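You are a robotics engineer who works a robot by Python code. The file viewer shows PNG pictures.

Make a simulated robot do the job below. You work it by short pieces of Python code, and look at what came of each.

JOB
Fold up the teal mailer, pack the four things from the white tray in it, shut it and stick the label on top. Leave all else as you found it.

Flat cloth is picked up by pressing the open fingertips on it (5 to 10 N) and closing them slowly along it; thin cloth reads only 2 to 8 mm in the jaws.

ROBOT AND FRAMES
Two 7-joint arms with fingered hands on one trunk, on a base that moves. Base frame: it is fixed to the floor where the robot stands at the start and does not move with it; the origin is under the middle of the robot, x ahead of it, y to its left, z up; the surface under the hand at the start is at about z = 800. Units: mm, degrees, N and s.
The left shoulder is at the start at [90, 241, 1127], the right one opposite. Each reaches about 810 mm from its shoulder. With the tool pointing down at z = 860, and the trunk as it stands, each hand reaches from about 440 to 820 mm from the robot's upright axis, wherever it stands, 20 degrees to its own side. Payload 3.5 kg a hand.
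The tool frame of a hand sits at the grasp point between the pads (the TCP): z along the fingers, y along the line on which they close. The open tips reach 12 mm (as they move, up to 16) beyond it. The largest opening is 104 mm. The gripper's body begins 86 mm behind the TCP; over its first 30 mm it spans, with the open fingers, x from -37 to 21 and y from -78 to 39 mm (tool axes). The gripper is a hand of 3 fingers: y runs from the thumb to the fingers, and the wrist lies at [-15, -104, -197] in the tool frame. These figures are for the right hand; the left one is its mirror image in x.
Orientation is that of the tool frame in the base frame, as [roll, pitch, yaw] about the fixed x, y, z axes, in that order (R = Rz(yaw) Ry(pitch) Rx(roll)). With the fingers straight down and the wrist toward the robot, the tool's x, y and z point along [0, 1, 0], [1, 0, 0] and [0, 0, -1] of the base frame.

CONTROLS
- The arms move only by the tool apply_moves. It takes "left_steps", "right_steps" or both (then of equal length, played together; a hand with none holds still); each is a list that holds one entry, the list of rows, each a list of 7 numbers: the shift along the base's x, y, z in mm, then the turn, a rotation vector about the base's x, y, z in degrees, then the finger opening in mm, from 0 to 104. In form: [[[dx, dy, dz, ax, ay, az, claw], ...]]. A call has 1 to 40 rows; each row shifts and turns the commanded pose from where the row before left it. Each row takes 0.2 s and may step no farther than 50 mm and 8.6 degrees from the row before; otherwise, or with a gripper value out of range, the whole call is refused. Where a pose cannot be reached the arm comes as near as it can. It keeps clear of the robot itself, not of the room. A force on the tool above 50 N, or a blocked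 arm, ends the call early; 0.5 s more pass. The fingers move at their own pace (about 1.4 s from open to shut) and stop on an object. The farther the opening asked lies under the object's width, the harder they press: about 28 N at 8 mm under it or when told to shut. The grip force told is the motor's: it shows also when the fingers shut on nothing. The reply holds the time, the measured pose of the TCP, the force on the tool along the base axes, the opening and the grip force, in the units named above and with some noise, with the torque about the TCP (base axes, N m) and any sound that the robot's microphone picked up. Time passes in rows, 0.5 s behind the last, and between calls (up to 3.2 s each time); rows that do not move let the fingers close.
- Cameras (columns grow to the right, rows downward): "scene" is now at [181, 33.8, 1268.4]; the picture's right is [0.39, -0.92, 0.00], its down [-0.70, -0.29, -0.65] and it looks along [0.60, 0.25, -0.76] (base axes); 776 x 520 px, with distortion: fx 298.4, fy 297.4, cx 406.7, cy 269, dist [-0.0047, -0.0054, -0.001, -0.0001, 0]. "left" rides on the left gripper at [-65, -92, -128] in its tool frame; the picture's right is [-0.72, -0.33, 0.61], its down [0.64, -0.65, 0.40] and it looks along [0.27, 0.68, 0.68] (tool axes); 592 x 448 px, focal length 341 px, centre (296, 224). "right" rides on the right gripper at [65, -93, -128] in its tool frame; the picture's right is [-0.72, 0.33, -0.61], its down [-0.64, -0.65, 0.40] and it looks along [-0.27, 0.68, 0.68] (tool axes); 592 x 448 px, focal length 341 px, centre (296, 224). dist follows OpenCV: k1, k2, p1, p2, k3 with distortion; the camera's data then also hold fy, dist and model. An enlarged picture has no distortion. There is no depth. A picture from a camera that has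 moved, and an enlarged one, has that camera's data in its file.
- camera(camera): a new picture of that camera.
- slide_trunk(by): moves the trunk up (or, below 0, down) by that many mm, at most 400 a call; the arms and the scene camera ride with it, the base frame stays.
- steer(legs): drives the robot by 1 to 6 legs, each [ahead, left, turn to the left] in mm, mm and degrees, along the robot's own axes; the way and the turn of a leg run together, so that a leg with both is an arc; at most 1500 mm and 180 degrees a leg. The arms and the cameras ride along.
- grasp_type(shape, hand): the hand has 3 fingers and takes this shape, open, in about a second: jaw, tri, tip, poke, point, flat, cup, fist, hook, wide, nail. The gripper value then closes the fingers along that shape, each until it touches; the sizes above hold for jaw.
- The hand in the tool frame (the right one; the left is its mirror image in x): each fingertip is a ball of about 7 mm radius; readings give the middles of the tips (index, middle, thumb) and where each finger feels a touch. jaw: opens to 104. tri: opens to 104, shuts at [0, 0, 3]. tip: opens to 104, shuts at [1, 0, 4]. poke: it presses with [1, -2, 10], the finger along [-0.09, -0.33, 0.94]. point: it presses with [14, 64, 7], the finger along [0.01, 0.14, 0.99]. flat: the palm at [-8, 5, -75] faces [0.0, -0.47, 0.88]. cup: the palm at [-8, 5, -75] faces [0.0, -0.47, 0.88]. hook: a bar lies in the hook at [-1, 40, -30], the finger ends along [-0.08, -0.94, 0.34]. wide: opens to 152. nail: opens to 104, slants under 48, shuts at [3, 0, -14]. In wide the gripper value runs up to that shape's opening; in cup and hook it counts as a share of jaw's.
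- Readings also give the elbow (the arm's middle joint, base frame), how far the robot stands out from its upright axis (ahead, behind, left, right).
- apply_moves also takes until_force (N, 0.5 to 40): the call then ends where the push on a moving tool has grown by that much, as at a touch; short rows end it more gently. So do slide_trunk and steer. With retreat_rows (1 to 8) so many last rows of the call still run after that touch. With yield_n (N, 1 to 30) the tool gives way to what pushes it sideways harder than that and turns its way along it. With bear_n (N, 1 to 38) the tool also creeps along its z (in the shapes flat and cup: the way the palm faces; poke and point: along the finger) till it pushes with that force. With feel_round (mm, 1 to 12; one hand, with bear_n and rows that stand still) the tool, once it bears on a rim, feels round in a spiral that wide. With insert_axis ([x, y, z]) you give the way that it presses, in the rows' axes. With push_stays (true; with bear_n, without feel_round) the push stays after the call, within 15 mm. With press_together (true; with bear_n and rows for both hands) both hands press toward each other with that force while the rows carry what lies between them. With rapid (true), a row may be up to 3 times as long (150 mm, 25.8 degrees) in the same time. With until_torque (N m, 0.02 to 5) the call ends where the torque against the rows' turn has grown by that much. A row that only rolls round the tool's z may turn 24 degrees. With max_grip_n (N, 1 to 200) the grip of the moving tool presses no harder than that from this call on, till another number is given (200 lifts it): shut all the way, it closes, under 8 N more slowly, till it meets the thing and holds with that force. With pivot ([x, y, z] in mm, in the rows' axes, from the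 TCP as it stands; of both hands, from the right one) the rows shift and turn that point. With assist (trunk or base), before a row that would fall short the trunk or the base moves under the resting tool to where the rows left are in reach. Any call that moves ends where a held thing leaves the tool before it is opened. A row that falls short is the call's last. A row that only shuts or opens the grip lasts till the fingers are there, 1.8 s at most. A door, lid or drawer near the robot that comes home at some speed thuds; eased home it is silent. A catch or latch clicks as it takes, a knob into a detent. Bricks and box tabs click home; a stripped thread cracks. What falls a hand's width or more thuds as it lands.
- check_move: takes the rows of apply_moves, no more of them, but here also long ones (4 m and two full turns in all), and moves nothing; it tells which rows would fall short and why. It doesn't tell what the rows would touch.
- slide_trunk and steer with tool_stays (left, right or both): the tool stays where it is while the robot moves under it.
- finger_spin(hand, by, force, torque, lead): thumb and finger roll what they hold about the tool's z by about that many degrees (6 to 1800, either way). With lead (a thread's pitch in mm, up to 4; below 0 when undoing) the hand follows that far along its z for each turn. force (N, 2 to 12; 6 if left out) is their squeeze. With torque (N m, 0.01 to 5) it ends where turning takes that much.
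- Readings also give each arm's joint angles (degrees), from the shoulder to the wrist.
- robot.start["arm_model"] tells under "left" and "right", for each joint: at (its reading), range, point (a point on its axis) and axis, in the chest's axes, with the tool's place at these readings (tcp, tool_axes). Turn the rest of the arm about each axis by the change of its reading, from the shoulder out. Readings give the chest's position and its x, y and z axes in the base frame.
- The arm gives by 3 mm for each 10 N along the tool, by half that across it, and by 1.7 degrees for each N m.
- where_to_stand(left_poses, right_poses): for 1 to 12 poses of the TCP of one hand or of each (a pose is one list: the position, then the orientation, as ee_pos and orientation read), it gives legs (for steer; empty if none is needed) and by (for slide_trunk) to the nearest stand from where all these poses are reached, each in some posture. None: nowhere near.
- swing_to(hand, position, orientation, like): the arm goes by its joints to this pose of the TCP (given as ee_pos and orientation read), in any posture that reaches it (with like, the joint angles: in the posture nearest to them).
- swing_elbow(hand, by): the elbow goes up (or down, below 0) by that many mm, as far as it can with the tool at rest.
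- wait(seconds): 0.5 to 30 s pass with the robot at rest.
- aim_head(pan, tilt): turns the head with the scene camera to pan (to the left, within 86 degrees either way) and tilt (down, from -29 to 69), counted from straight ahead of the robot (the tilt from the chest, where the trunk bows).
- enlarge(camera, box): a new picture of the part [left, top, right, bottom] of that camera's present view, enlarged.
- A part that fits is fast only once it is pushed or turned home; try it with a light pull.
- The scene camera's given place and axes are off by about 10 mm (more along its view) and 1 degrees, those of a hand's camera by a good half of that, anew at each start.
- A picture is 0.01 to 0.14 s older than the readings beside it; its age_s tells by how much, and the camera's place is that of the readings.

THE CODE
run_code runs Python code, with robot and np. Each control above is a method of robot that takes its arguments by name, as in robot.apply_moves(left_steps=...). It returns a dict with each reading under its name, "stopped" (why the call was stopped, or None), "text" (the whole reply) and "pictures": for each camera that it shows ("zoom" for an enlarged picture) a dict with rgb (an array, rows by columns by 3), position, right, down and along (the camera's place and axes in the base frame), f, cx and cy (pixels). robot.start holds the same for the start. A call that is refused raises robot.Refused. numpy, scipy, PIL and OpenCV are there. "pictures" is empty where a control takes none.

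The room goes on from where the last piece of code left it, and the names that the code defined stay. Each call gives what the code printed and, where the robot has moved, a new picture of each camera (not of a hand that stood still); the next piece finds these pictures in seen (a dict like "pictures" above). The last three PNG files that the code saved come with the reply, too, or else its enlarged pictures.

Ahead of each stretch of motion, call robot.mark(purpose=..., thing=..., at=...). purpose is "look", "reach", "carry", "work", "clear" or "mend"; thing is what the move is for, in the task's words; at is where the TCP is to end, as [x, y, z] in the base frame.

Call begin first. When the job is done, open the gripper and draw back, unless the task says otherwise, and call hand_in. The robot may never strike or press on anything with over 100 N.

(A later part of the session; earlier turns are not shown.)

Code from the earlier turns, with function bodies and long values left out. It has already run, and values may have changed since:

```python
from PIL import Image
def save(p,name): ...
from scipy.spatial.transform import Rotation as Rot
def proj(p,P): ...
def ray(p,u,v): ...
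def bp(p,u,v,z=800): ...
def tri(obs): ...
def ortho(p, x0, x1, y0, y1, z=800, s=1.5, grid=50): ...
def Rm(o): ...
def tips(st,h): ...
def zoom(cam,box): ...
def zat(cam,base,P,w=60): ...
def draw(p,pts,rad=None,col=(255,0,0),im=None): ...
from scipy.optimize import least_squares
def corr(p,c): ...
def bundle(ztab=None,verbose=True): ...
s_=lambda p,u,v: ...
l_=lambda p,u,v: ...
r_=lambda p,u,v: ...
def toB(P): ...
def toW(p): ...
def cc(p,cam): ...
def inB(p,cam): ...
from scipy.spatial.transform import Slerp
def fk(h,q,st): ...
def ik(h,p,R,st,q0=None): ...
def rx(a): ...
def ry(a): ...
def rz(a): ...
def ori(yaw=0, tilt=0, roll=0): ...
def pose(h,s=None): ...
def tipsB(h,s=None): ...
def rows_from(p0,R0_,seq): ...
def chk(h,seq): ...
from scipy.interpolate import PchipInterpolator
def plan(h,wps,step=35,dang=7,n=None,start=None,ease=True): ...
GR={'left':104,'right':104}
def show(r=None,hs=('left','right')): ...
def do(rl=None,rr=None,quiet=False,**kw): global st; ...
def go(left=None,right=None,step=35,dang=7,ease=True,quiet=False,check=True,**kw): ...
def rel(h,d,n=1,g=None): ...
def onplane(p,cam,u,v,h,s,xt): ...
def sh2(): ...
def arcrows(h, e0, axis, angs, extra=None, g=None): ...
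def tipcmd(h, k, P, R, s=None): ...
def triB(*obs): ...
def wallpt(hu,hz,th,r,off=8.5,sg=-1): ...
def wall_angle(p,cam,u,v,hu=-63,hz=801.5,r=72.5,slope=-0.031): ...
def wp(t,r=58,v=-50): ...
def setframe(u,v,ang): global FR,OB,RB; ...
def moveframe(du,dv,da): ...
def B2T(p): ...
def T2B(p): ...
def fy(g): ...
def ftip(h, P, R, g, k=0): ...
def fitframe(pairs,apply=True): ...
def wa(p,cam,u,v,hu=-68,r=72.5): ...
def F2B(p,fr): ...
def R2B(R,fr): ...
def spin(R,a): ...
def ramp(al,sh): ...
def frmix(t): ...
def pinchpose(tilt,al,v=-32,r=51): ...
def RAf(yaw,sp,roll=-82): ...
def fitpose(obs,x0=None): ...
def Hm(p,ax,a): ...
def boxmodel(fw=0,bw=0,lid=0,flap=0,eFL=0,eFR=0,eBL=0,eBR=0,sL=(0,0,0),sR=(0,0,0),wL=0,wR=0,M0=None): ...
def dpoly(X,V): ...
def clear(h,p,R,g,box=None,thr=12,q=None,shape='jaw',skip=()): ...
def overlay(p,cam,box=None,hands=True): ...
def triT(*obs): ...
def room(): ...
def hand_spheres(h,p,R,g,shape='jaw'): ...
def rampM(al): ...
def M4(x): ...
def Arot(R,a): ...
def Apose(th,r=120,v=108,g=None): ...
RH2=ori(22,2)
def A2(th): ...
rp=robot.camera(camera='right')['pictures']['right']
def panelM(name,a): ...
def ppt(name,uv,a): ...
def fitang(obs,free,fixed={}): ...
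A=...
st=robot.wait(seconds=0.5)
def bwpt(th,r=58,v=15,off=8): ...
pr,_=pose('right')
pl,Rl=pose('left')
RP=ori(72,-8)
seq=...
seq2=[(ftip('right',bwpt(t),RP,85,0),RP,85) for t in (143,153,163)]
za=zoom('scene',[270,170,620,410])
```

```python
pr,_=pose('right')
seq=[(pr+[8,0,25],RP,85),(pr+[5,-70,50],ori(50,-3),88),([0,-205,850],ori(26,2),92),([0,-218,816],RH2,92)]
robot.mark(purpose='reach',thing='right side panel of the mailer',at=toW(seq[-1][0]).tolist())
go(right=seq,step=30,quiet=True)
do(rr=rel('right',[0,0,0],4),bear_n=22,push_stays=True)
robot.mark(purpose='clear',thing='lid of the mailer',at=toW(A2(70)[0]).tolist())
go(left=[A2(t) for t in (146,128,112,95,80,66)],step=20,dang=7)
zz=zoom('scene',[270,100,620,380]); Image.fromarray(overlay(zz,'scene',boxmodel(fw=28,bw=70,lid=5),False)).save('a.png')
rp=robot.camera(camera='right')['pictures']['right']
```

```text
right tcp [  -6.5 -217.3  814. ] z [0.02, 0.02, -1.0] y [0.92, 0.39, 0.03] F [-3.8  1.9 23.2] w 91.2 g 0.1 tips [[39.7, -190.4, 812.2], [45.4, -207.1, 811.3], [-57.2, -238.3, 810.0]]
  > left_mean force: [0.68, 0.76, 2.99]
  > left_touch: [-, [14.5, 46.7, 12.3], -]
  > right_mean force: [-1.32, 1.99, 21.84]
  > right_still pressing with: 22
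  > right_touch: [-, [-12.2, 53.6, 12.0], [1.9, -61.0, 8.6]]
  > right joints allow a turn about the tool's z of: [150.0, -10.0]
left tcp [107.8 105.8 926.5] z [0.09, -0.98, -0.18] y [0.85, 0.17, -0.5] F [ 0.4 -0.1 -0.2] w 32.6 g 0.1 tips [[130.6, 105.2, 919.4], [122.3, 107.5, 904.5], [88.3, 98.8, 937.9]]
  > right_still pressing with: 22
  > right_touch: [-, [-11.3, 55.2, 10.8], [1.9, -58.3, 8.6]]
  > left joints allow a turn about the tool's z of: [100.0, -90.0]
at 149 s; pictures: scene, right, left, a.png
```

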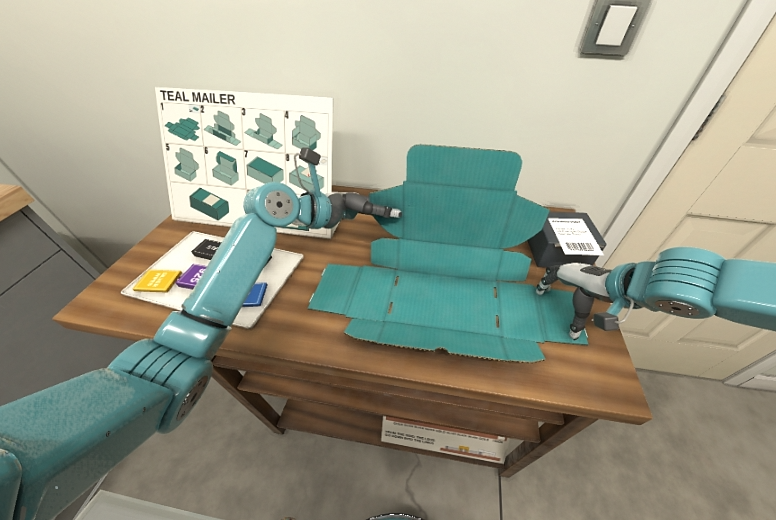

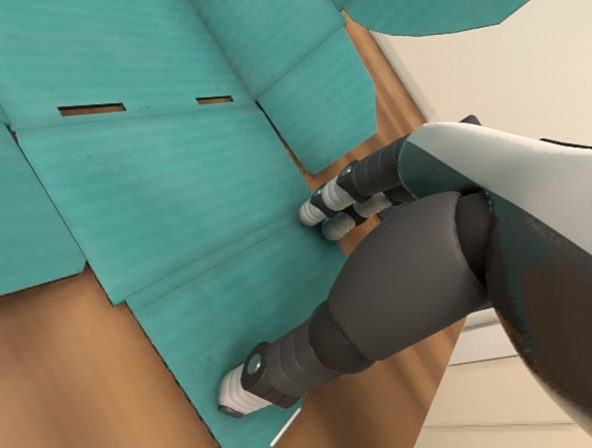

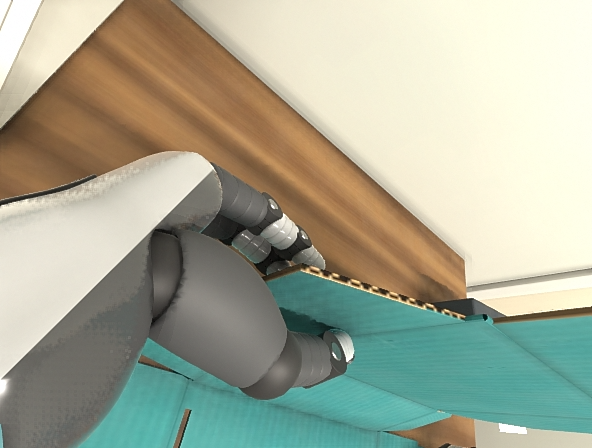

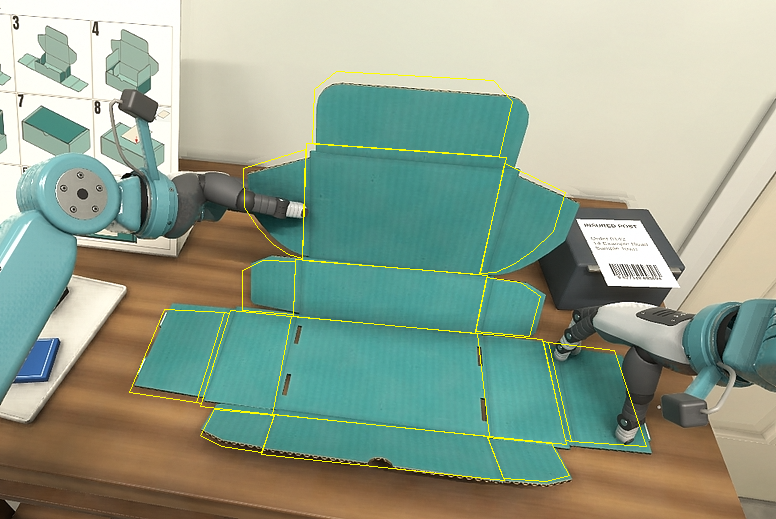

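```python
A=fitang([('base',(48.5,102.3),s_(zz,299,326)),('base',(-48.5,102.3),s_(zz,284,394)),('base',(48.5,-102.3),s_(zz,479,347)),('base',(-48.5,-102.3),s_(zz,484,421)),('base',(-60.7,259.3),s_(zz,134,386)),('base',(-60.7,-259.3),s_(zz,651,452)),
 ('back',(141.5,98.3),s_(zz,303,260)),('back',(141.5,-98.3),s_(zz,481,274)),('lid',(269.6,98.3),s_(zz,310,150)),('lid',(269.6,-98.3),s_(zz,519,166)),('eBL',(121,167.5),s_(zz,252,269)),('eBR',(121,-167.5),s_(zz,541,293)),('wingR',(239,-162),s_(zz,579,204)),('front',(-140,11),s_(zz,369,464)),
 ('back',(141.5,-98.3),r_(rp,339,10)),('eBR',(121,-167.5),r_(rp,377,133)),('base',(68.5,-106),r_(rp,256,100)),('base',(-68.5,-106),r_(rp,6,125)),('lid',(269.6,98.3),l_(seen['left'],487,315)),('wingL',(239,162),l_(seen['left'],303,266))],
 {'bw':65,'lid':15,'du':0,'dv':0,'yaw':0,'eBL':0,'eBR':0,'wR':0,'wL':0,'fw':28})
```

```text
{'bw': 72.8, 'lid': 12.6, 'du': 0.1, 'dv': -4.0, 'yaw': -1.7, 'eBL': -0.4, 'eBR': -16.9, 'wR': -0.0, 'wL': 1.6, 'fw': 28.2} res [0.8 1.7 0.9 0.1 0.5 0.9 5.5 7.3 0.8 2.6 5.6 0.6 0.2 0.9 1.1 2.3 1.8 2.4 1.9 0.6]
at 149 s; pictures: none, as the robot has not moved
```

```python
moveframe(A['du'],A['dv'],A['yaw'])
ANG=dict(fw=28,bw=73,lid=12,eBL=-8,eBR=-17)
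pl,Rl=pose('left'); RF=ori(-22,12)
seqL=[(pl+[-8,70,8],Rl,40),([-20,170,945],ori(-12,5,-40),50),(ftip('left',[-150,-30,885],RF,55,2),RF,55),(ftip('left',[-146,-55,826],RF,55,2),RF,55),(ftip('left',[-130,-58,812],RF,55,2),RF,55)]
def fwpt(t,r=57,v=-58): p=wallpt(-68,801,t,r); return [p[0],v,p[1]]
def Rfw(t): return ori(-22,np.interp(t,[30,90,135],[14,10,4]))
seq2=[(ftip('left',fwpt(t),Rfw(t),55,2),Rfw(t),55) for t in (30,45,60,75,90,105,120,132)]
q=None
for p,R,g in seqL:
    q,e=ik('left',p,R,st,q); print(p,clear('left',p,R,g,boxmodel(**ANG),10,q))
for t,(p,R,g) in zip((30,45,60,75,90,105,120,132),seq2): print(t,clear('left',p,R,g,boxmodel(**{**ANG,'fw':t}),8))
print(chk('left',seqL+seq2))
```

```text
frame [-35.1 -14.2   1.1]
[ 96.4 183.  934.5] {}
[-20, 170, 945] {}
[-118.4  -42.8  895. ] {}
[-114.4  -67.8  836. ] {'front:thumb0': 8}
[-98.4 -70.8 822. ] {'table:thumb0': 5, 'front:thumb1': -1}
30 {'front:thumb1': -9}
45 {'front:thumb1': -6}
60 {'front:thumb1': -2}
75 {'front:thumb0': 0}
90 {'front:thumb0': 0}
105 {'front:thumb0': 0}
120 {'front:thumb0': 0}
132 {'front:thumb0': 0}
every row is in reach
left fingertips at the last pose, as now bent (base frame): [[568.0, 128.0, 853.0], [577.0, 142.0, 853.0], [532.0, 158.0, 850.0]]
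at 149 s; pictures: scene
```

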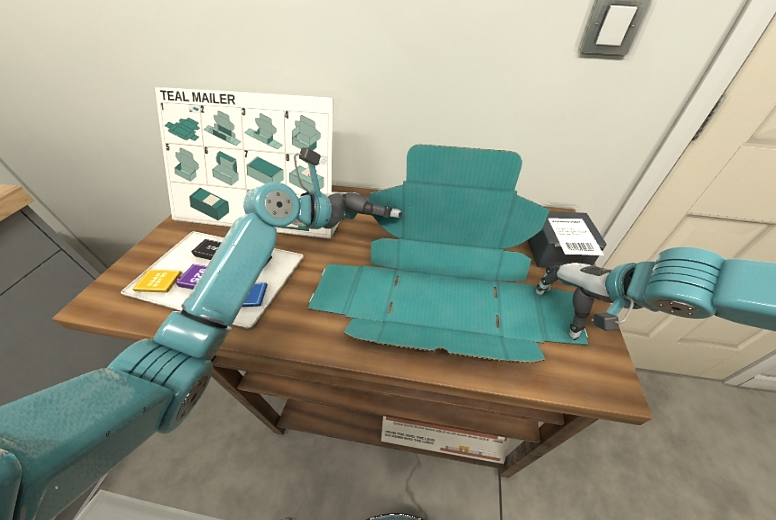

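```python
do(rr=rel('right',[0,0,0],2),bear_n=29,push_stays=True,quiet=True)
seqL[-1]=(ftip('left',[-135,-58,815],RF,55,2),RF,55)
robot.mark(purpose='reach',thing='front wall of the mailer',at=toW(seqL[-1][0]).tolist())
go(left=seqL,step=35)
seq2=[(ftip('left',fwpt(t,r),Rfw(t),55,2),Rfw(t),55) for t,r in ((30,66),(45,63),(60,60),(75,58),(90,57),(105,57),(120,57),(132,57))]
robot.mark(purpose='work',thing='front wall of the mailer',at=toW(seq2[-1][0]).tolist())
go(left=seq2,step=11)
go(left=[(ftip('left',fwpt(143),Rfw(140),55,2),Rfw(140),55)],step=3,until_force=3,ease=False)
za=zoom('scene',[270,170,620,410]); Image.fromarray(overlay(za,'scene',boxmodel(**{**ANG,'fw':137}),False)).save('a.png')
```

```text
left tcp [-101.7  -68.   823.5] z [0.19, -0.08, -0.98] y [0.91, -0.37, 0.21] F [-0.7 -0.4 -0.6] w 53.6 g 0.0 tips [[-72.4, -86.4, 826.8], [-66.1, -71.5, 826.7], [-133.1, -54.9, 812.6]]
  > right_still pressing with: 29
  > right_touch: [-, [-11.3, 53.5, 10.7], [2.1, -62.6, 8.2]]
  > left joints allow a turn about the tool's z of: [230.0, -40.0]
left tcp [ -4.1 -73.3 858.1] z [0.07, -0.03, -1.0] y [0.93, -0.37, 0.08] F [-3.9  0.3  0.1] w 53.9 g 0.0 tips [[25.4, -91.6, 857.0], [31.6, -76.6, 856.8], [-37.3, -60.4, 852.3]]
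  > left_touch: [-, -, [1.7, -32.7, 7.2]]
  > right_still pressing with: 29
  > right_touch: [-, [-11.0, 52.5, 11.3], [1.9, -62.1, 7.5]]
  > left joints allow a turn about the tool's z of: [110.0, -70.0]
STOPPED: stopped in row 5 (left hand): the force on the tool changed by as much as was asked; the commanded pose now lies on the row's line, as far along as the tool got
left tcp [  0.2 -73.8 854.1] z [0.06, -0.02, -1.0] y [0.93, -0.37, 0.07] F [-3.2 -0.9  1.3] w 53.1 g 0.0 tips [[29.8, -92.1, 852.6], [36.0, -77.1, 852.5], [-32.2, -61.3, 848.7]]
  > left_touch: [-, -, [4.0, -34.1, 9.0]]
  > right_still pressing with: 29
  > right_touch: [-, [-11.0, 54.4, 10.0], [2.5, -61.5, 7.4]]
  > left joints allow a turn about the tool's z of: [100.0, -70.0]
  > stopped in row 5 (left hand): the force on the tool changed by as much as was asked; the commanded pose now lies on the row's line, as far along as the tool got
at 160 s; pictures: scene, left, a.png
```

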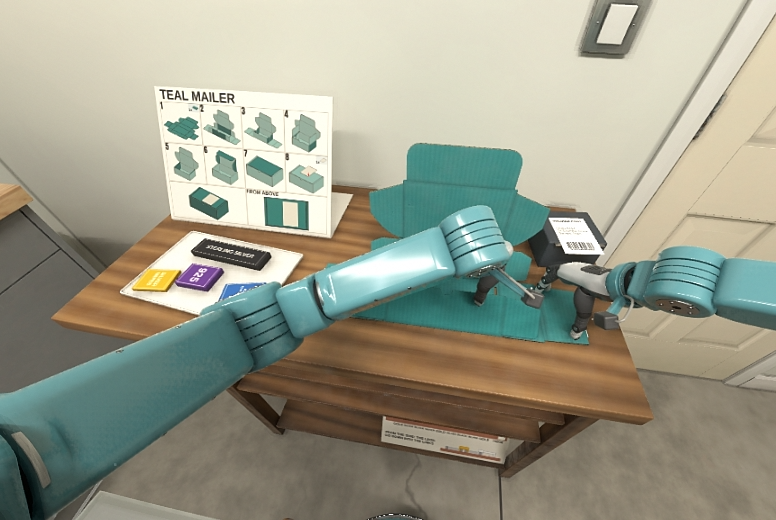

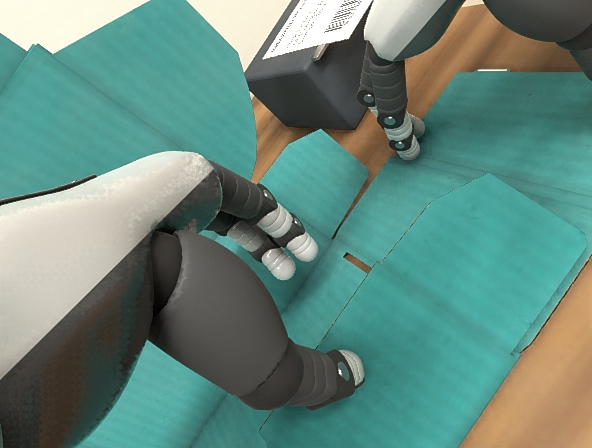

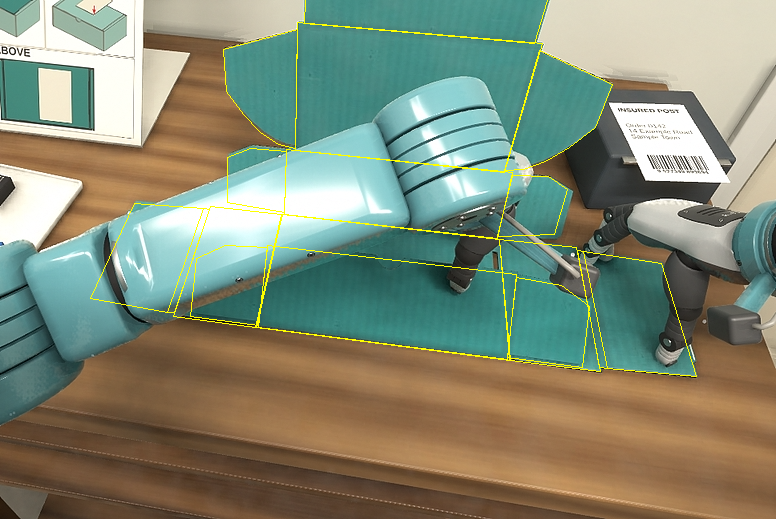

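```python
lp=seen['left']
A=fitang([('front',(-121,-167.5),l_(lp,488,173)),('front',(-135,-143),l_(lp,429,204)),('front',(-140,-106),l_(lp,372,266)),('base',(-68.5,-106),l_(lp,515,354)),('base',(68.5,-106),l_(lp,333,238)),('base',(60.3,-259.3),l_(lp,455,72)),('base',(-60.7,-259.3),s_(za,696,376)),('base',(60.3,259.5),s_(za,133,205)),
 ('eBR',(121,-167.5),l_(lp,321,128)),('eBR',(121,-167.5),s_(za,572,191)),('back',(141.5,-98.3),s_(za,522,168)),('back',(141.5,98.3),s_(za,294,148))],{'fw':135,'du':0,'dv':0,'yaw':0,'eBR':-15,'bw':73})
```

```text
{'fw': 136.8, 'du': 1.5, 'dv': -1.9, 'yaw': 0.4, 'eBR': -9.7, 'bw': 73.0} res [ 2.   1.5  4.2  2.3  1.7  2.2  3.   3.4  2.6  0.7 15.3  1.7]
at 160 s; pictures: none, as the robot has not moved
```

```python
moveframe(A['du'],A['dv'],A['yaw']); ANG.update(fw=72,eBR=-12)
RE=ori(-10,0,-58)
seqL=[(ftip('left',fwpt(t,60),Rfw(t),55,2),Rfw(t),55) for t in (115,92,72)]+[(ftip('left',[-108,-50,885],ori(-22,10),60,2),ori(-22,10),60),([-60,90,935],ori(-18,4,-25),90),([15,215,880],RE,104)]
for p,R,g in seqL[2:]: print(p,clear('left',p,R,g,boxmodel(**ANG),10))
robot.mark(purpose='reach',thing='left ears of the mailer',at=toW(seqL[-1][0]).tolist())
go(left=seqL,step=28)
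st=robot.grasp_type(shape='wide',hand='left'); GR['left']=152; show(hs=['left']); sh2()
zz=zoom('scene',[270,120,620,380]); Image.fromarray(overlay(zz,'scene',boxmodel(**ANG),False)).save('a.png')
```

```text
frame [-33.6 -16.    1.5]
[-62.9 -70.8 865. ] {'front:thumb0': 0}
[-73.8 -63.8 894.2] {}
[-60, 90, 935] {}
[15, 215, 880] {}
left tcp [ 15.2 215.5 876.5] z [-0.14, -0.84, -0.53] y [0.98, -0.18, 0.01] F [-0.3  0.2 -0.3] w 99.5 g 0.1 tips [[71.3, 199.8, 880.4], [72.4, 207.7, 866.5], [-43.1, 224.8, 875.4]]
  > right_still pressing with: 29
  > right_touch: [-, [-11.6, 53.6, 10.8], [2.3, -62.3, 8.6]]
  > left joints allow a turn about the tool's z of: [80.0, -140.0]
left tcp [ 14.9 215.9 876.3] z [-0.14, -0.84, -0.53] y [0.98, -0.17, 0.01] F [ 0.5 -0.3  0.7] w 150.8 g 0.0 tips [[96.9, 210.3, 888.7], [98.0, 217.5, 874.3], [-63.9, 241.7, 883.4]]
  > right_still pressing with: 29
  > right_touch: [-, [-11.4, 52.9, 10.8], [1.5, -60.9, 7.9]]
tipsT [[6.1, 51.1, 3.9], [-11.9, 51.7, 2.8], [1.3, -55.4, 1.8]] [[-5.2, 81.8, -13.6], [10.9, 81.5, -12.1], [-0.4, -82.0, -14.1]]
at 165 s; pictures: scene, left, a.png
```

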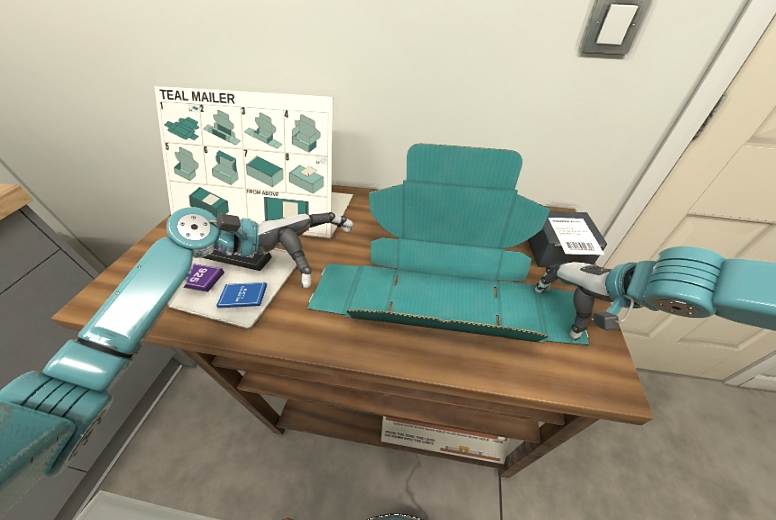

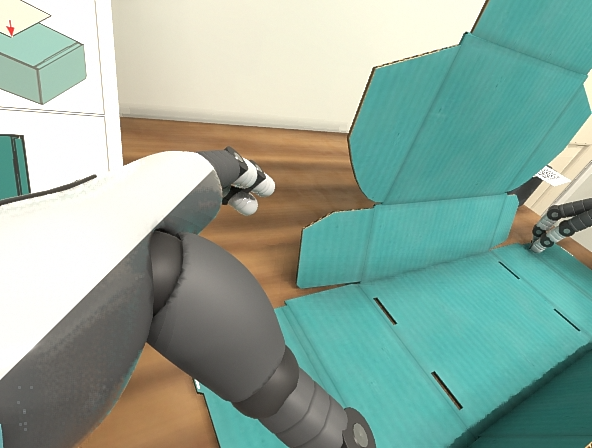

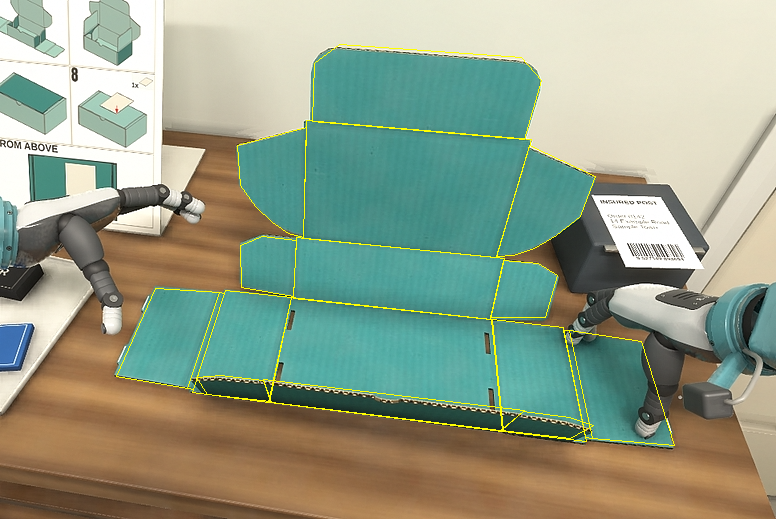

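```python
lp=seen['left']
A=fitang([('eBL',(121,167.5),l_(lp,303,229)),('eBL',(73,167.5),l_(lp,298,284)),('eBL',(121,167.5),s_(zz,240,247)),('back',(141.5,98.3),l_(lp,383,202)),('back',(141.5,98.3),s_(zz,303,236)),('base',(68.5,106),l_(lp,366,281)),('base',(-48.5,102.3),l_(lp,461,409)),('base',(60.3,259.5),s_(zz,154,290)),('base',(-60.7,-259.3),s_(zz,674,446)),('front',(-140,11),s_(zz,373,395)),('front',(-140,106),s_(zz,260,384))],{'fw':70,'bw':73,'eBL':-10,'du':0,'dv':0,'yaw':0})
def earpt(s,f,eps,th,r=27,rho=50,off=8.):
    # s: +1 left, -1 right ; f: +1 back, -1 front
    t,e=np.radians([th,eps]); er=np.array([f*np.cos(t),0,np.sin(t)]); n=np.array([-f*np.sin(t),0,np.cos(t)]); vh=np.array([0,s,0.])
    return np.array([f*68,s*105.6,801])+r*er+rho*(np.cos(e)*vh+np.sin(e)*n)+off*(np.sin(e)*vh-np.cos(e)*n)
def twotip(h,Fm,Th,incl=32):
    Fm=np.array(Fm,float);Th=np.array(Th,float); y=Fm-Th; D=np.linalg.norm(y); y/=D; s=1 if h=='left' else -1
    hz=np.array([y[1],-y[0],0])*s; hz/=np.linalg.norm(hz); z=hz*np.cos(np.radians(incl))+np.array([0,0,-np.sin(np.radians(incl))]); z-=y*(z@y); z/=np.linalg.norm(z)
    R=np.stack([np.cross(y,z),y,z],1); g=min(152,D-13.5); zt=np.interp(g,[80,104,125,152],[3.5,1,-4,-13.5])
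    return (Fm+Th)/2-zt*z-R[:,0]*s*1.2,R,float(g)
def earpath(h,s,epsmax=140):
    m=lambda p:[p[0],s*p[1],p[2]]
    pre=[twotip(h,m([114,182,838]),m([-45,222,838])),twotip(h,m([111,152,826]),m([-48,192,826]))]
    W=[twotip(h,m([68,153,831]),m([-93,186,831])),twotip(h,m([60,150,833]),m([-96,153,829])),twotip(h,earpt(s,1,45,73,off=10),earpt(s,-1,22,71))]
    W+=[twotip(h,earpt(s,1,e,73,off=8+4.5*np.sin(np.radians(e))),earpt(s,-1,e-(8 if e<70 else 0),71)) for e in (65,90,115,epsmax)]
    return pre,W
pre,W=earpath('left',1)
for (p,R,g),(eb,ef) in zip(pre+W,[(-10,0),(-10,0),(20,0),(30,0),(45,22),(65,57),(90,90),(115,115),(140,140)]):
    print(p,round(g),clear('left',p,R,min(g,104),boxmodel(**{**ANG,'eBL':eb,'eFL':ef}),7))
print(chk('left',pre+W))
```

```text
{'fw': 68.6, 'bw': 71.0, 'eBL': -10.9, 'du': -0.3, 'dv': 1.1, 'yaw': -0.4} res [2.1 1.9 4.3 2.3 0.2 5.8 1.4 3.8 1.4 2.2 1.2]
[ 31.7 190.7 832.2] 150 {'eBL:idx0': -3, 'eBL:mid0': 5}
[ 28.7 160.7 820.2] 150 {'table:mid0': 2, 'eBL:idx1': -8, 'eBL:mid1': 0}
[-14.9 158.  825.1] 151 {'eFL:thumb0': -7, 'eBL:mid1': -7, 'sideL:mid0': 5}
[-18.1 142.2 826.6] 143 {'eFL:thumb0': -8, 'eBL:idx1': 5, 'eBL:mid1': -8}
[ -8.7 151.9 834.3] 102 {'eFL:thumb1': -3, 'eBL:idx0': -3, 'eBL:mid0': 7}
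[ -1.8 140.9 841.5] 65 {'eFL:thumb0': 0, 'eBL:idx0': 0}
[ -0.8 118.2 845. ] 44 {'eFL:thumb0': -1, 'eBL:idx0': 1}
[ -1.6  95.9 844.8] 45 {'eFL:thumb0': -1, 'eBL:idx0': 1}
[ -1.8  75.7 841.7] 64 {'eFL:thumb0': -1, 'eBL:idx0': 1, 'eBL:mid0': 4}
every row is in reach
left fingertips at the last pose, as now bent (base frame): [[663.0, 283.0, 855.0], [664.0, 291.0, 840.0], [500.0, 311.0, 851.0]]
at 165 s; pictures: scene
```

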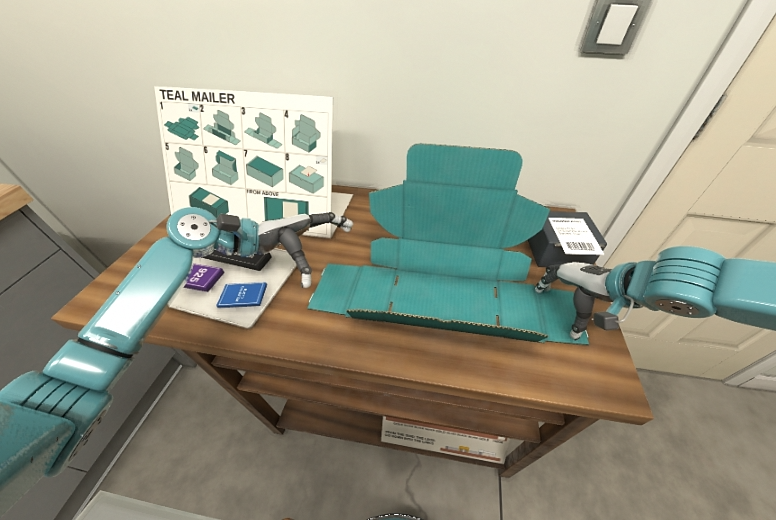

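```python
moveframe(A['du'],A['dv'],A['yaw']); ANG.update(fw=69,bw=72,eBL=-11)
def earpath(h,s,epsmax=140,tb=72,tf=69):
    m=lambda p:[p[0],s*p[1],p[2]]
    pre=[twotip(h,m([115,182,840]),m([-44,222,840])),twotip(h,m([112,153,827]),m([-47,193,827])),twotip(h,m([58,151,834]),m([-102,185,832])),twotip(h,m([53,147,835]),m([-109,153,830]))]
    W=[twotip(h,earpt(s,1,48,tb,off=10),earpt(s,-1,22,tf))]
    W+=[twotip(h,earpt(s,1,e,tb,off=8+4.5*np.sin(np.radians(e))),earpt(s,-1,e-(8 if e<70 else 0),tf)) for e in (65,90,115,epsmax)]
    return pre,W
pre,W=earpath('left',1)
robot.mark(purpose='work',thing='left ears of the mailer',at=toW(pre[-1][0]).tolist())
go(left=pre,step=13,dang=5)
zz=zoom('scene',[270,190,480,350]); save(zz,'a.png')
```

```text
frame [-33.9 -14.9   1.1]
left tcp [-28.1 140.8 829.3] z [-0.01, -0.85, -0.52] y [1.0, -0.03, 0.04] F [-0.1  2.2  0. ] w 149.9 g 0.0 tips [[52.5, 146.4, 844.5], [53.8, 154.1, 829.6], [-110.7, 155.7, 833.2]]
  > left_touch: [[-9.3, 65.5, -35.1], -, [-1.6, -54.7, -27.3]]
  > right_still pressing with: 29
  > right_touch: [-, [-12.0, 53.7, 11.0], [1.8, -62.1, 8.4]]
  > left joints allow a turn about the tool's z of: [170.0, -160.0]
at 168 s; pictures: scene, left, a.png
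```

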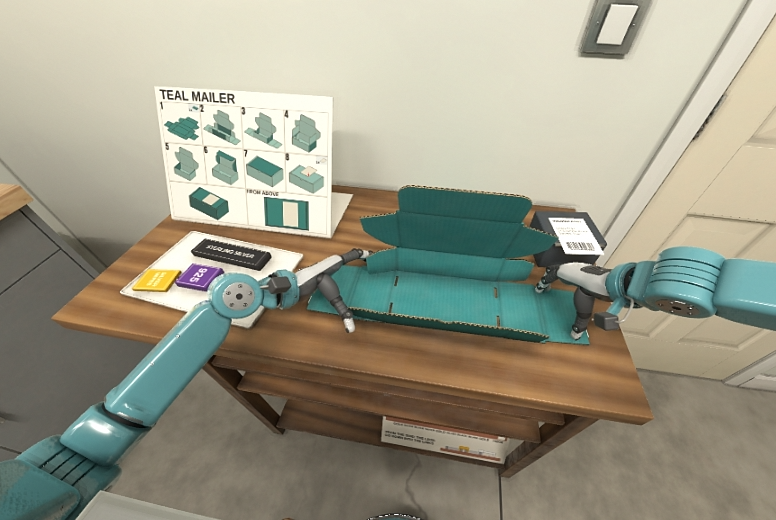

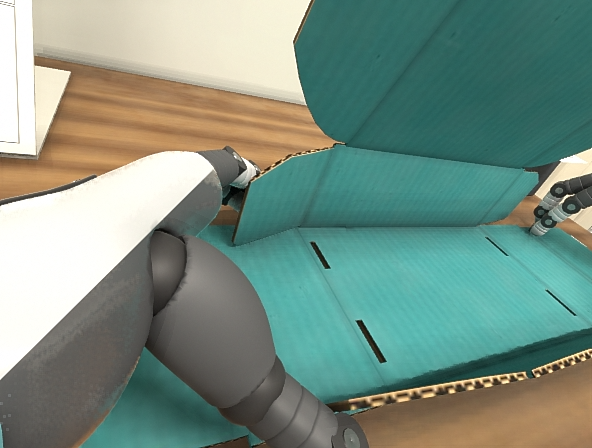

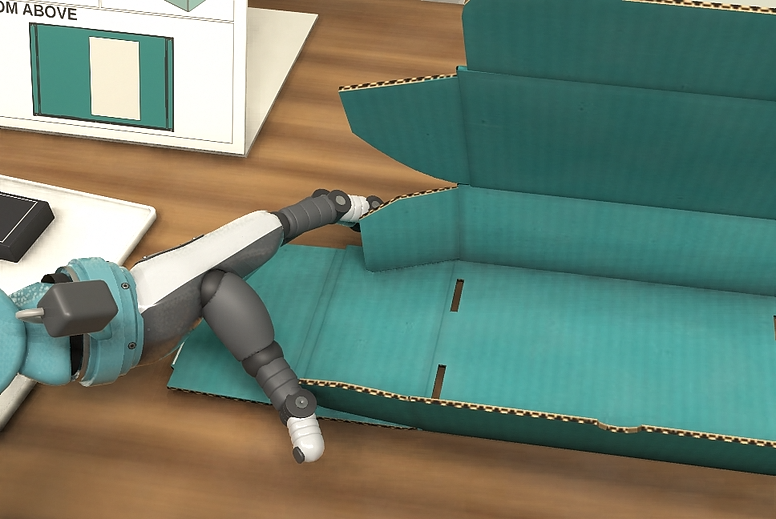

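```python
def plan(h,wps,step=35,dang=7,n=None,start=None,ease=True):
    p0,Rr=pose(h) if start is None else start
    P=[p0]+[np.array(w[0],float) for w in wps]; Rs=[Rr]+[w[1] for w in wps]; G=[GR[h]]+[w[2] for w in wps]
    d=[max(np.linalg.norm(P[i+1]-P[i])/step,np.degrees(Rot.from_matrix(Rs[i+1]@Rs[i].T).magnitude())/dang,abs(G[i+1]-G[i])/DG,0.05) for i in range(len(wps))]
    s=np.r_[0,np.cumsum(d)]; fp=PchipInterpolator(s,np.array(P)); sl=Slerp(s,Rot.from_matrix(Rs))
    N=max(1,int(np.ceil(s[-1]*(1.2 if ease else 1)))) if n is None else n
    while True:
        t=np.arange(1,N+1)/N
        if ease: t=t-0.27*np.sin(2*np.pi*t)/(2*np.pi)
        ss=np.clip(t*s[-1],0,s[-1]); seq=[(fp(x),sl(x).as_matrix(),float(np.interp(x,s,G))) for x in ss]
        rows=rows_from(p0,Rr,seq); a=np.array(rows)
        if np.linalg.norm(a[:,:3],axis=1).max()<49 and np.linalg.norm(a[:,3:6],axis=1).max()<8.5: return rows
        N+=1
DG=9
robot.mark(purpose='work',thing='left ears of the mailer',at=toW(W[-1][0]).tolist())
go(left=W,step=8,dang=5); DG=16; sh2()
zz=zoom('scene',[290,190,500,350]); save(zz,'a.png')
```

```text
left tcp [ -0.3  79.1 844.8] z [0.02, -0.85, -0.53] y [1.0, 0.03, -0.01] F [1.5 8.3 1.4] w 129.3 g 5.1 tips [[67.3, 81.1, 850.3], [71.1, 90.7, 836.2], [-67.2, 79.3, 846.6]]
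  > left_touch: [[-14.3, 42.0, -62.4], [12.0, 38.4, -65.7], [4.7, -73.1, 3.1]]
  > right_still pressing with: 29
  > right_touch: [-, [-10.8, 52.9, 11.1], [1.7, -62.3, 8.7]]
  > left joints allow a turn about the tool's z of: [20.0, -150.0]
tipsT [[6.1, 51.1, 3.9], [-11.9, 51.7, 2.8], [-0.7, -56.2, 2.2]] [[-5.5, 67.5, -3.3], [11.4, 71.8, -4.0], [0.5, -66.9, -2.4]]
at 173 s; pictures: scene, left, a.png
```

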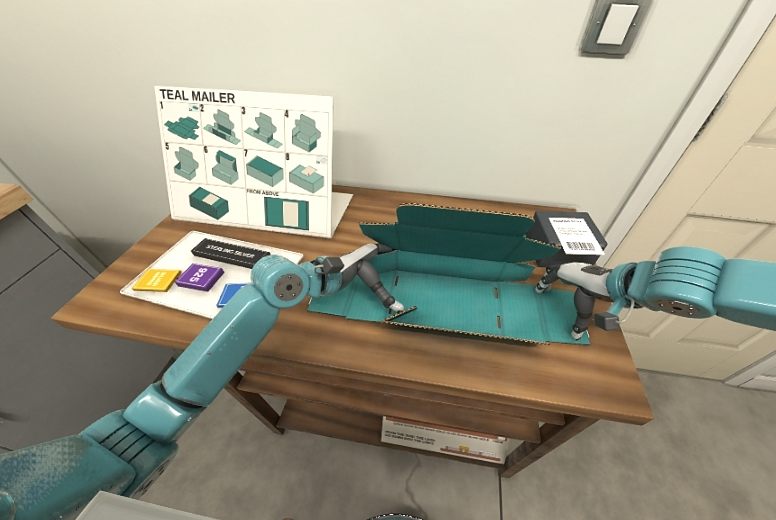

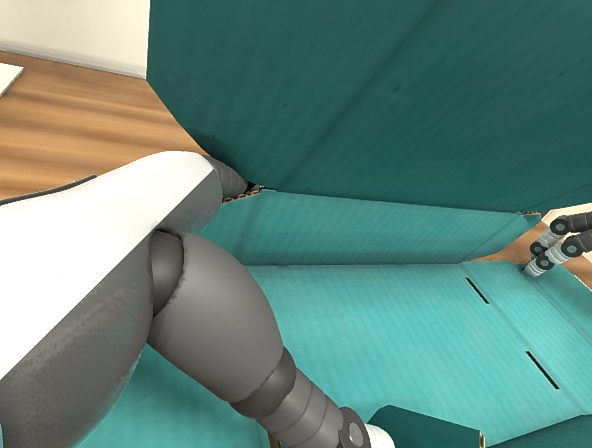

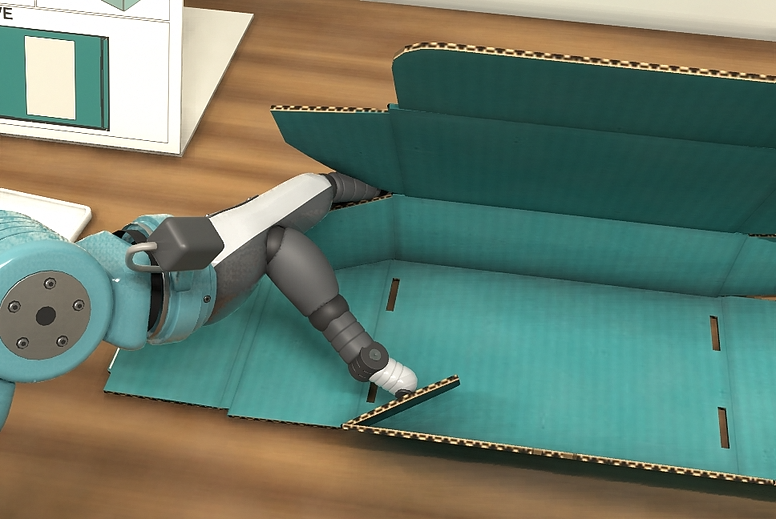

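```python
pl,Rl=pose('left')
robot.mark(purpose='mend',thing='left ears of the mailer',at=toW(pl+[30,125,15]).tolist())
go(left=[(pl+[16,22,0],Rl,140),(pl+[30,60,0],Rl,140),(pl+[30,125,15],Rl,120)],step=14)
zz=zoom('scene',[270,120,620,380]); Image.fromarray(overlay(zz,'scene',boxmodel(**{**ANG,'eFL':72,'eBL':0}),False)).save('a.png')
z2=zoom('scene',[310,220,460,350]); save(z2,'b.png')
```

```text
left tcp [ 29.2 198.3 857.1] z [0.01, -0.85, -0.53] y [1.0, 0.02, -0.01] F [ 0.1  0.  -0.3] w 120.1 g 0.1 tips [[96.2, 197.8, 861.9], [95.3, 206.5, 847.3], [-37.7, 199.1, 859.3]]
  > right_still pressing with: 29
  > right_touch: [-, [-11.1, 53.3, 11.1], [1.9, -61.9, 8.1]]
  > left joints allow a turn about the tool's z of: [90.0, -150.0]
at 177 s; pictures: scene, left, a.png, b.png
```

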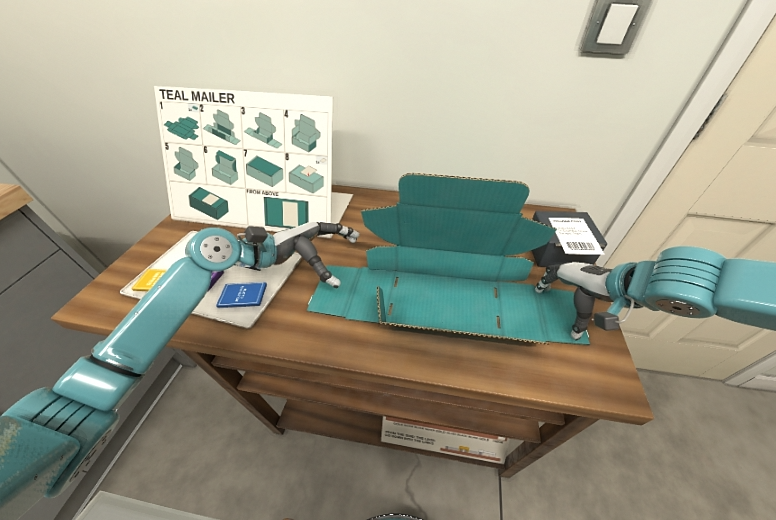

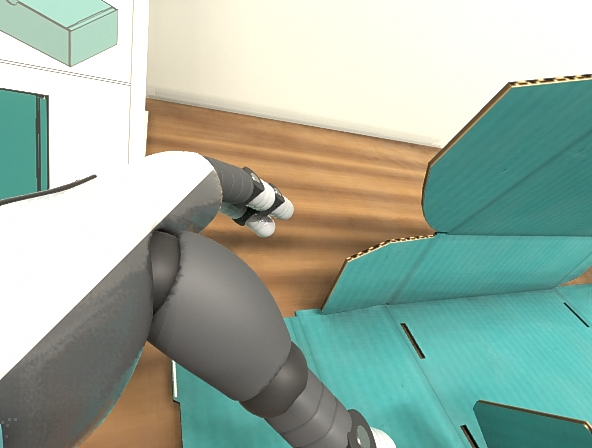

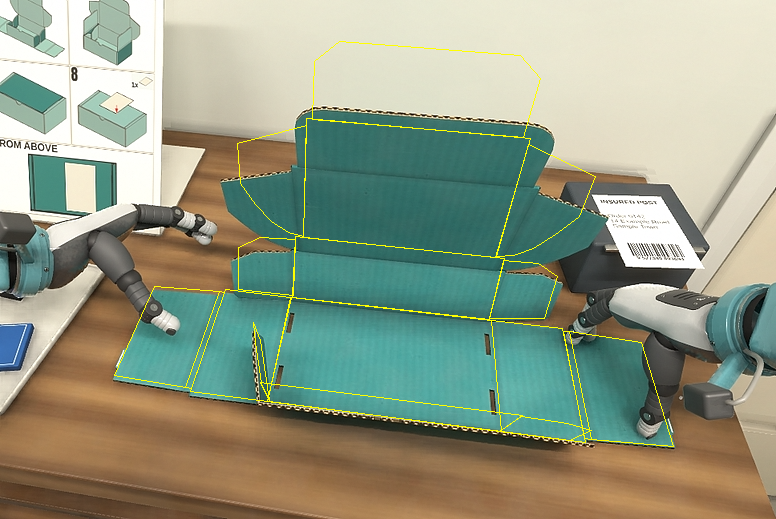

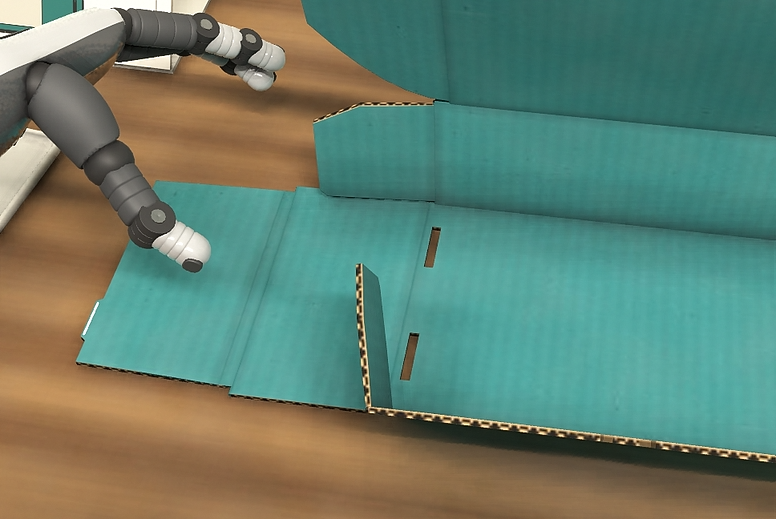

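```python
lp=seen['left']
A=fitang([('eBL',(121,167.5),l_(lp,346,260)),('eBL',(121,167.5),s_(z2,314,122)),('back',(141.5,98.3),l_(lp,444,233)),('back',(141.5,98.3),s_(z2,448,101)),('base',(68.5,106),s_(z2,433,202)),('base',(-48.5,102.3),s_(z2,406,379)),('base',(48.5,102.3),s_(z2,436,228)),('base',(-60.7,259.5),s_(z2,77,362)),('base',(-60.7,-259.3),s_(zz,674,446)),('front',(-140,11),s_(z2,603,438)),('front',(-140,106),s_(z2,370,410)),
 ('eFL',(-121,167.5),s_(z2,359,265)),('eFL',(-121,167.5),l_(lp,479,402)),('lid',(269.6,98.3),s_(zz,296,167)),('lid',(269.6,-98.3),s_(zz,541,187)),('eBR',(121,-167.5),s_(zz,562,281))],{'fw':60,'bw':90,'lid':12,'eBL':10,'eFL':75,'eBR':0,'du':0,'dv':0,'yaw':0})
```

```text
{'fw': 59.2, 'bw': 89.0, 'lid': 16.9, 'eBL': 2.5, 'eFL': 74.7, 'eBR': -13.2, 'du': -3.2, 'dv': -0.5, 'yaw': 0.8} res [ 0.3  0.3  1.   0.4  1.5  0.2  0.1  0.3  0.3  2.2  2.   0.2 40.   3.4  0.5  1.7]
at 177 s; pictures: none, as the robot has not moved
```

```python
moveframe(A['du'],A['dv'],A['yaw']); ANG=dict(fw=59,bw=89,lid=17,eBL=2,eBR=-13,eFL=75)
def Rside(h,yaw,sp,incl):
    R=RAf(yaw,sp,-(90-incl))
    if h=='right': M=np.diag([1,-1,1.]); R=M@R@np.diag([-1,1,1.])
    return R
def earsweep(h,f,th,eps_list,r=15,rho=48,yaws=(8,8),sp=65,incl=27,g=85):
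    s=1 if h=='left' else -1; out=[]
    for e in eps_list:
        R=Rside(h,np.interp(e,[0,140],yaws),sp,incl)
        m=earpt(s,f,e,th,r,rho,1)-earpt(s,f,e,th,r,rho,0)
        P=earpt(s,f,e,th,r,rho,8+8.5*abs(R[:,0]@m)); out.append((ftip(h,P,R,g,3),R,g))
    return out
E=[-8,15,40,65,90,115,138]
W=earsweep('left',1,88,E,yaws=(4,12))
q=None
for e,(p,R,g) in zip(E,W):
    q,er=ik('left',p,R,st,q); print(e,p,round(er,1),clear('left',p,R,g,boxmodel(**{**ANG,'eBL':max(e,2)}),6,q))
pre=[(W[0][0]+[2,40,8],W[0][1],85)]
print(clear('left',*pre[0],boxmodel(**ANG),10)); print(chk('left',pre+W))
```

```text
frame [-37.1 -15.5   1.9]
-8 [ 73.3 132.1 858.1] 0.0 {'table:mid1': 5, 'lid:thumb0': 4, 'wingL:thumb2': -9}
15 [ 53.5 136.8 858.8] 0.0 {'table:mid1': 6, 'eBL:mid0': 0, 'sideL:mid1': 3}
40 [ 31.2 131.5 859.6] 0.0 {'eBL:mid0': 0, 'sideL:mid1': 4}
65 [ 13.3 115.7 860.2] 0.0 {'eBL:idx0': 6, 'eBL:mid0': 0, 'sideL:mid1': 5}
90 [  4.8  93.6 860.5] 0.0 {'eBL:idx0': 0, 'eBL:mid0': 1, 'sideL:mid1': 5}
115 [  5.   75.  860.6] 0.0 {'base:mid1': 5, 'eBL:idx0': 0, 'sideL:mid1': 5}
138 [ 11.4  58.1 860.4] 0.0 {'base:mid1': 5, 'eBL:idx0': 0}
{'wingL:thumb0': -4}
every row is in reach
left fingertips at the last pose, as now bent (base frame): [[618.0, 298.0, 809.0], [603.0, 300.0, 802.0], [558.0, 243.0, 915.0]]
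at 177 s; pictures: scene
```

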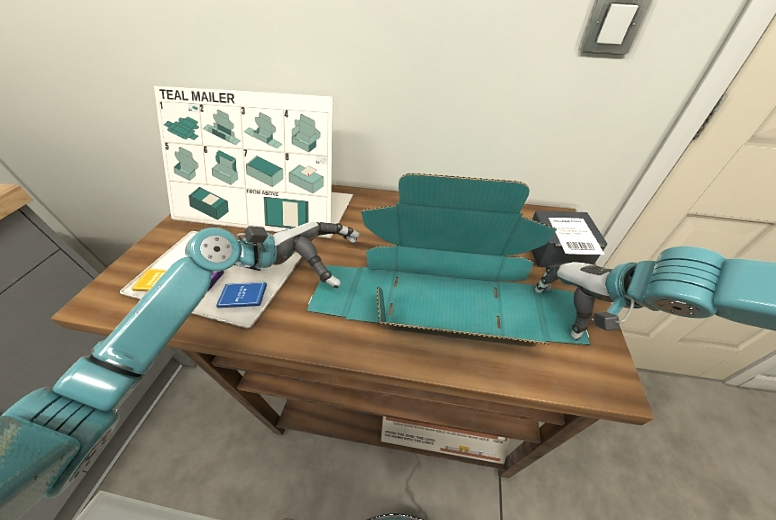

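```python
def earsweep(h,f,th,eps_list,r=15,rho=48,yaws=(8,8),sps=(42,65),incl=27,g=85):
    s=1 if h=='left' else -1; out=[]
    for e in eps_list:
        R=Rside(h,np.interp(e,[0,140],yaws),np.interp(e,[eps_list[0],40],sps),incl)
        m=earpt(s,f,e,th,r,rho,1)-earpt(s,f,e,th,r,rho,0)
        P=earpt(s,f,e,th,r,rho,8+8.5*abs(R[:,0]@m)); out.append((ftip(h,P,R,g,3),R,g))
    return out
E=[-7,15,40,65,90,115,138]
W=earsweep('left',1,88,E,r=16,yaws=(2,12))
for e,(p,R,g) in zip(E,W): print(e,clear('left',p,R,g,boxmodel(**{**ANG,'eBL':max(e,2)}),5))
pre=[(W[0][0]+[2,40,8],W[0][1],85)]
print(clear('left',*pre[0],boxmodel(**ANG),10))
st=robot.grasp_type(shape='jaw',hand='left'); GR['left']=104
robot.mark(purpose='work',thing='back left ear of the mailer',at=toW(W[3][0]).tolist())
go(left=pre+W[:4],step=12,dang=6)
zz=zoom('scene',[290,190,500,350]); save(zz,'a.png')
```

```text
-7 {'table:mid0': 4}
15 {'eBL:mid0': 0, 'sideL:mid1': 3}
40 {'eBL:mid0': 0}
65 {'eBL:mid0': 0}
90 {'eBL:idx0': 0, 'eBL:mid0': 1}
115 {'eBL:idx0': 0}
138 {'eBL:idx0': 0}
{}
left tcp [ 11.7 117.1 861.6] z [0.1, -0.89, -0.45] y [0.37, 0.46, -0.81] F [ 0.5  1.  -0.8] w 85.4 g 0.1 tips [[35.5, 135.6, 821.9], [20.4, 137.5, 815.2], [-6.5, 91.6, 900.9]]
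  > left_touch: [-, [15.2, 50.4, 11.3], -]
  > right_still pressing with: 29
  > right_touch: [-, [-11.8, 52.4, 10.8], [2.2, -61.6, 8.3]]
  > left joints allow a turn about the tool's z of: [80.0, -80.0]
at 182 s; pictures: scene, left, a.png
```

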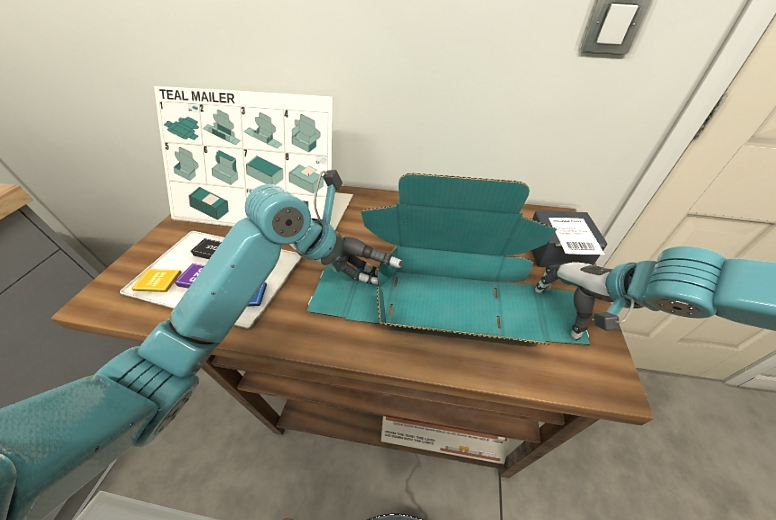

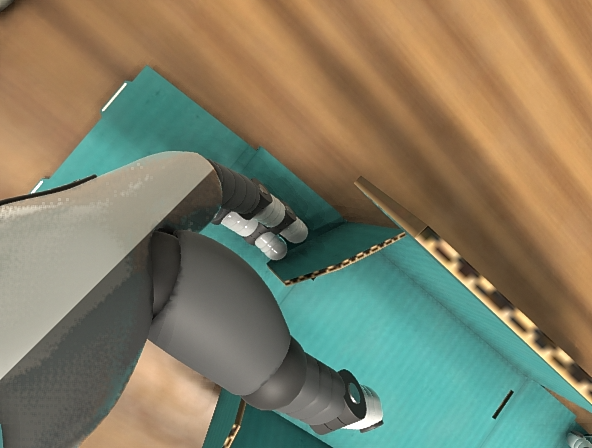

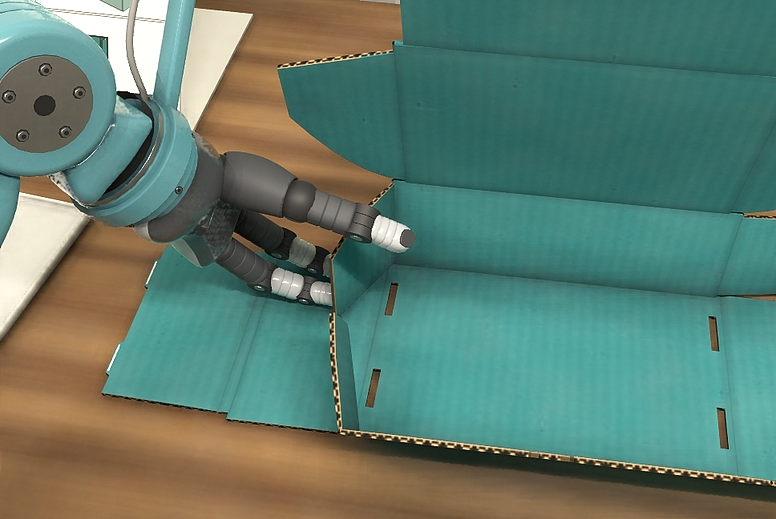

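```python
W2=earsweep('left',1,86,[-7,90,115,132,144],r=18,yaws=(2,12))[1:]
robot.mark(purpose='work',thing='back left ear of the mailer',at=toW(W2[-1][0]).tolist())
go(left=W2,step=10,dang=6)
za=zoom('scene',[290,190,500,350]); save(za,'a.png'); lpa=robot.camera(camera='left')['pictures']['left']; save(lpa,'b.png')
robot.mark(purpose='clear',thing='back left ear of the mailer',at=toW(W2[0][0]+[0,60,25]).tolist())
go(left=[W2[1],W2[0],(W2[0][0]+[0,25,3],W2[0][1],85),(W2[0][0]+[-5,60,25],W2[0][1],85)],step=16,dang=6)
zz=zoom('scene',[290,190,500,350]); save(zz,'c.png')
```

```text
left tcp [ 15.4  53.1 863.3] z [0.18, -0.87, -0.46] y [0.33, 0.49, -0.81] F [ 0.2 -0.1  0.8] w 85.4 g 0.1 tips [[37.4, 73.5, 825.0], [22.3, 74.4, 817.0], [-0.4, 25.8, 902.5]]
  > left_touch: [[-9.9, 53.1, 10.9], -, -]
  > right_still pressing with: 29
  > right_touch: [-, [-10.8, 53.6, 10.4], [2.3, -62.4, 8.6]]
  > left joints allow a turn about the tool's z of: [360.0, -70.0]
left tcp [  1.3 154.5 889.4] z [0.13, -0.88, -0.45] y [0.36, 0.47, -0.81] F [ 0.4  0.6 -0.4] w 86.3 g 0.1 tips [[24.8, 173.3, 850.3], [9.1, 175.3, 843.1], [-15.8, 128.2, 928.7]]
  > right_still pressing with: 29
  > right_touch: [-, [-10.8, 54.3, 11.9], [1.3, -62.2, 7.6]]
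  > left joints allow a turn about the tool's z of: [80.0, -70.0]
at 187 s; pictures: scene, left, a.png, b.png, c.png
```

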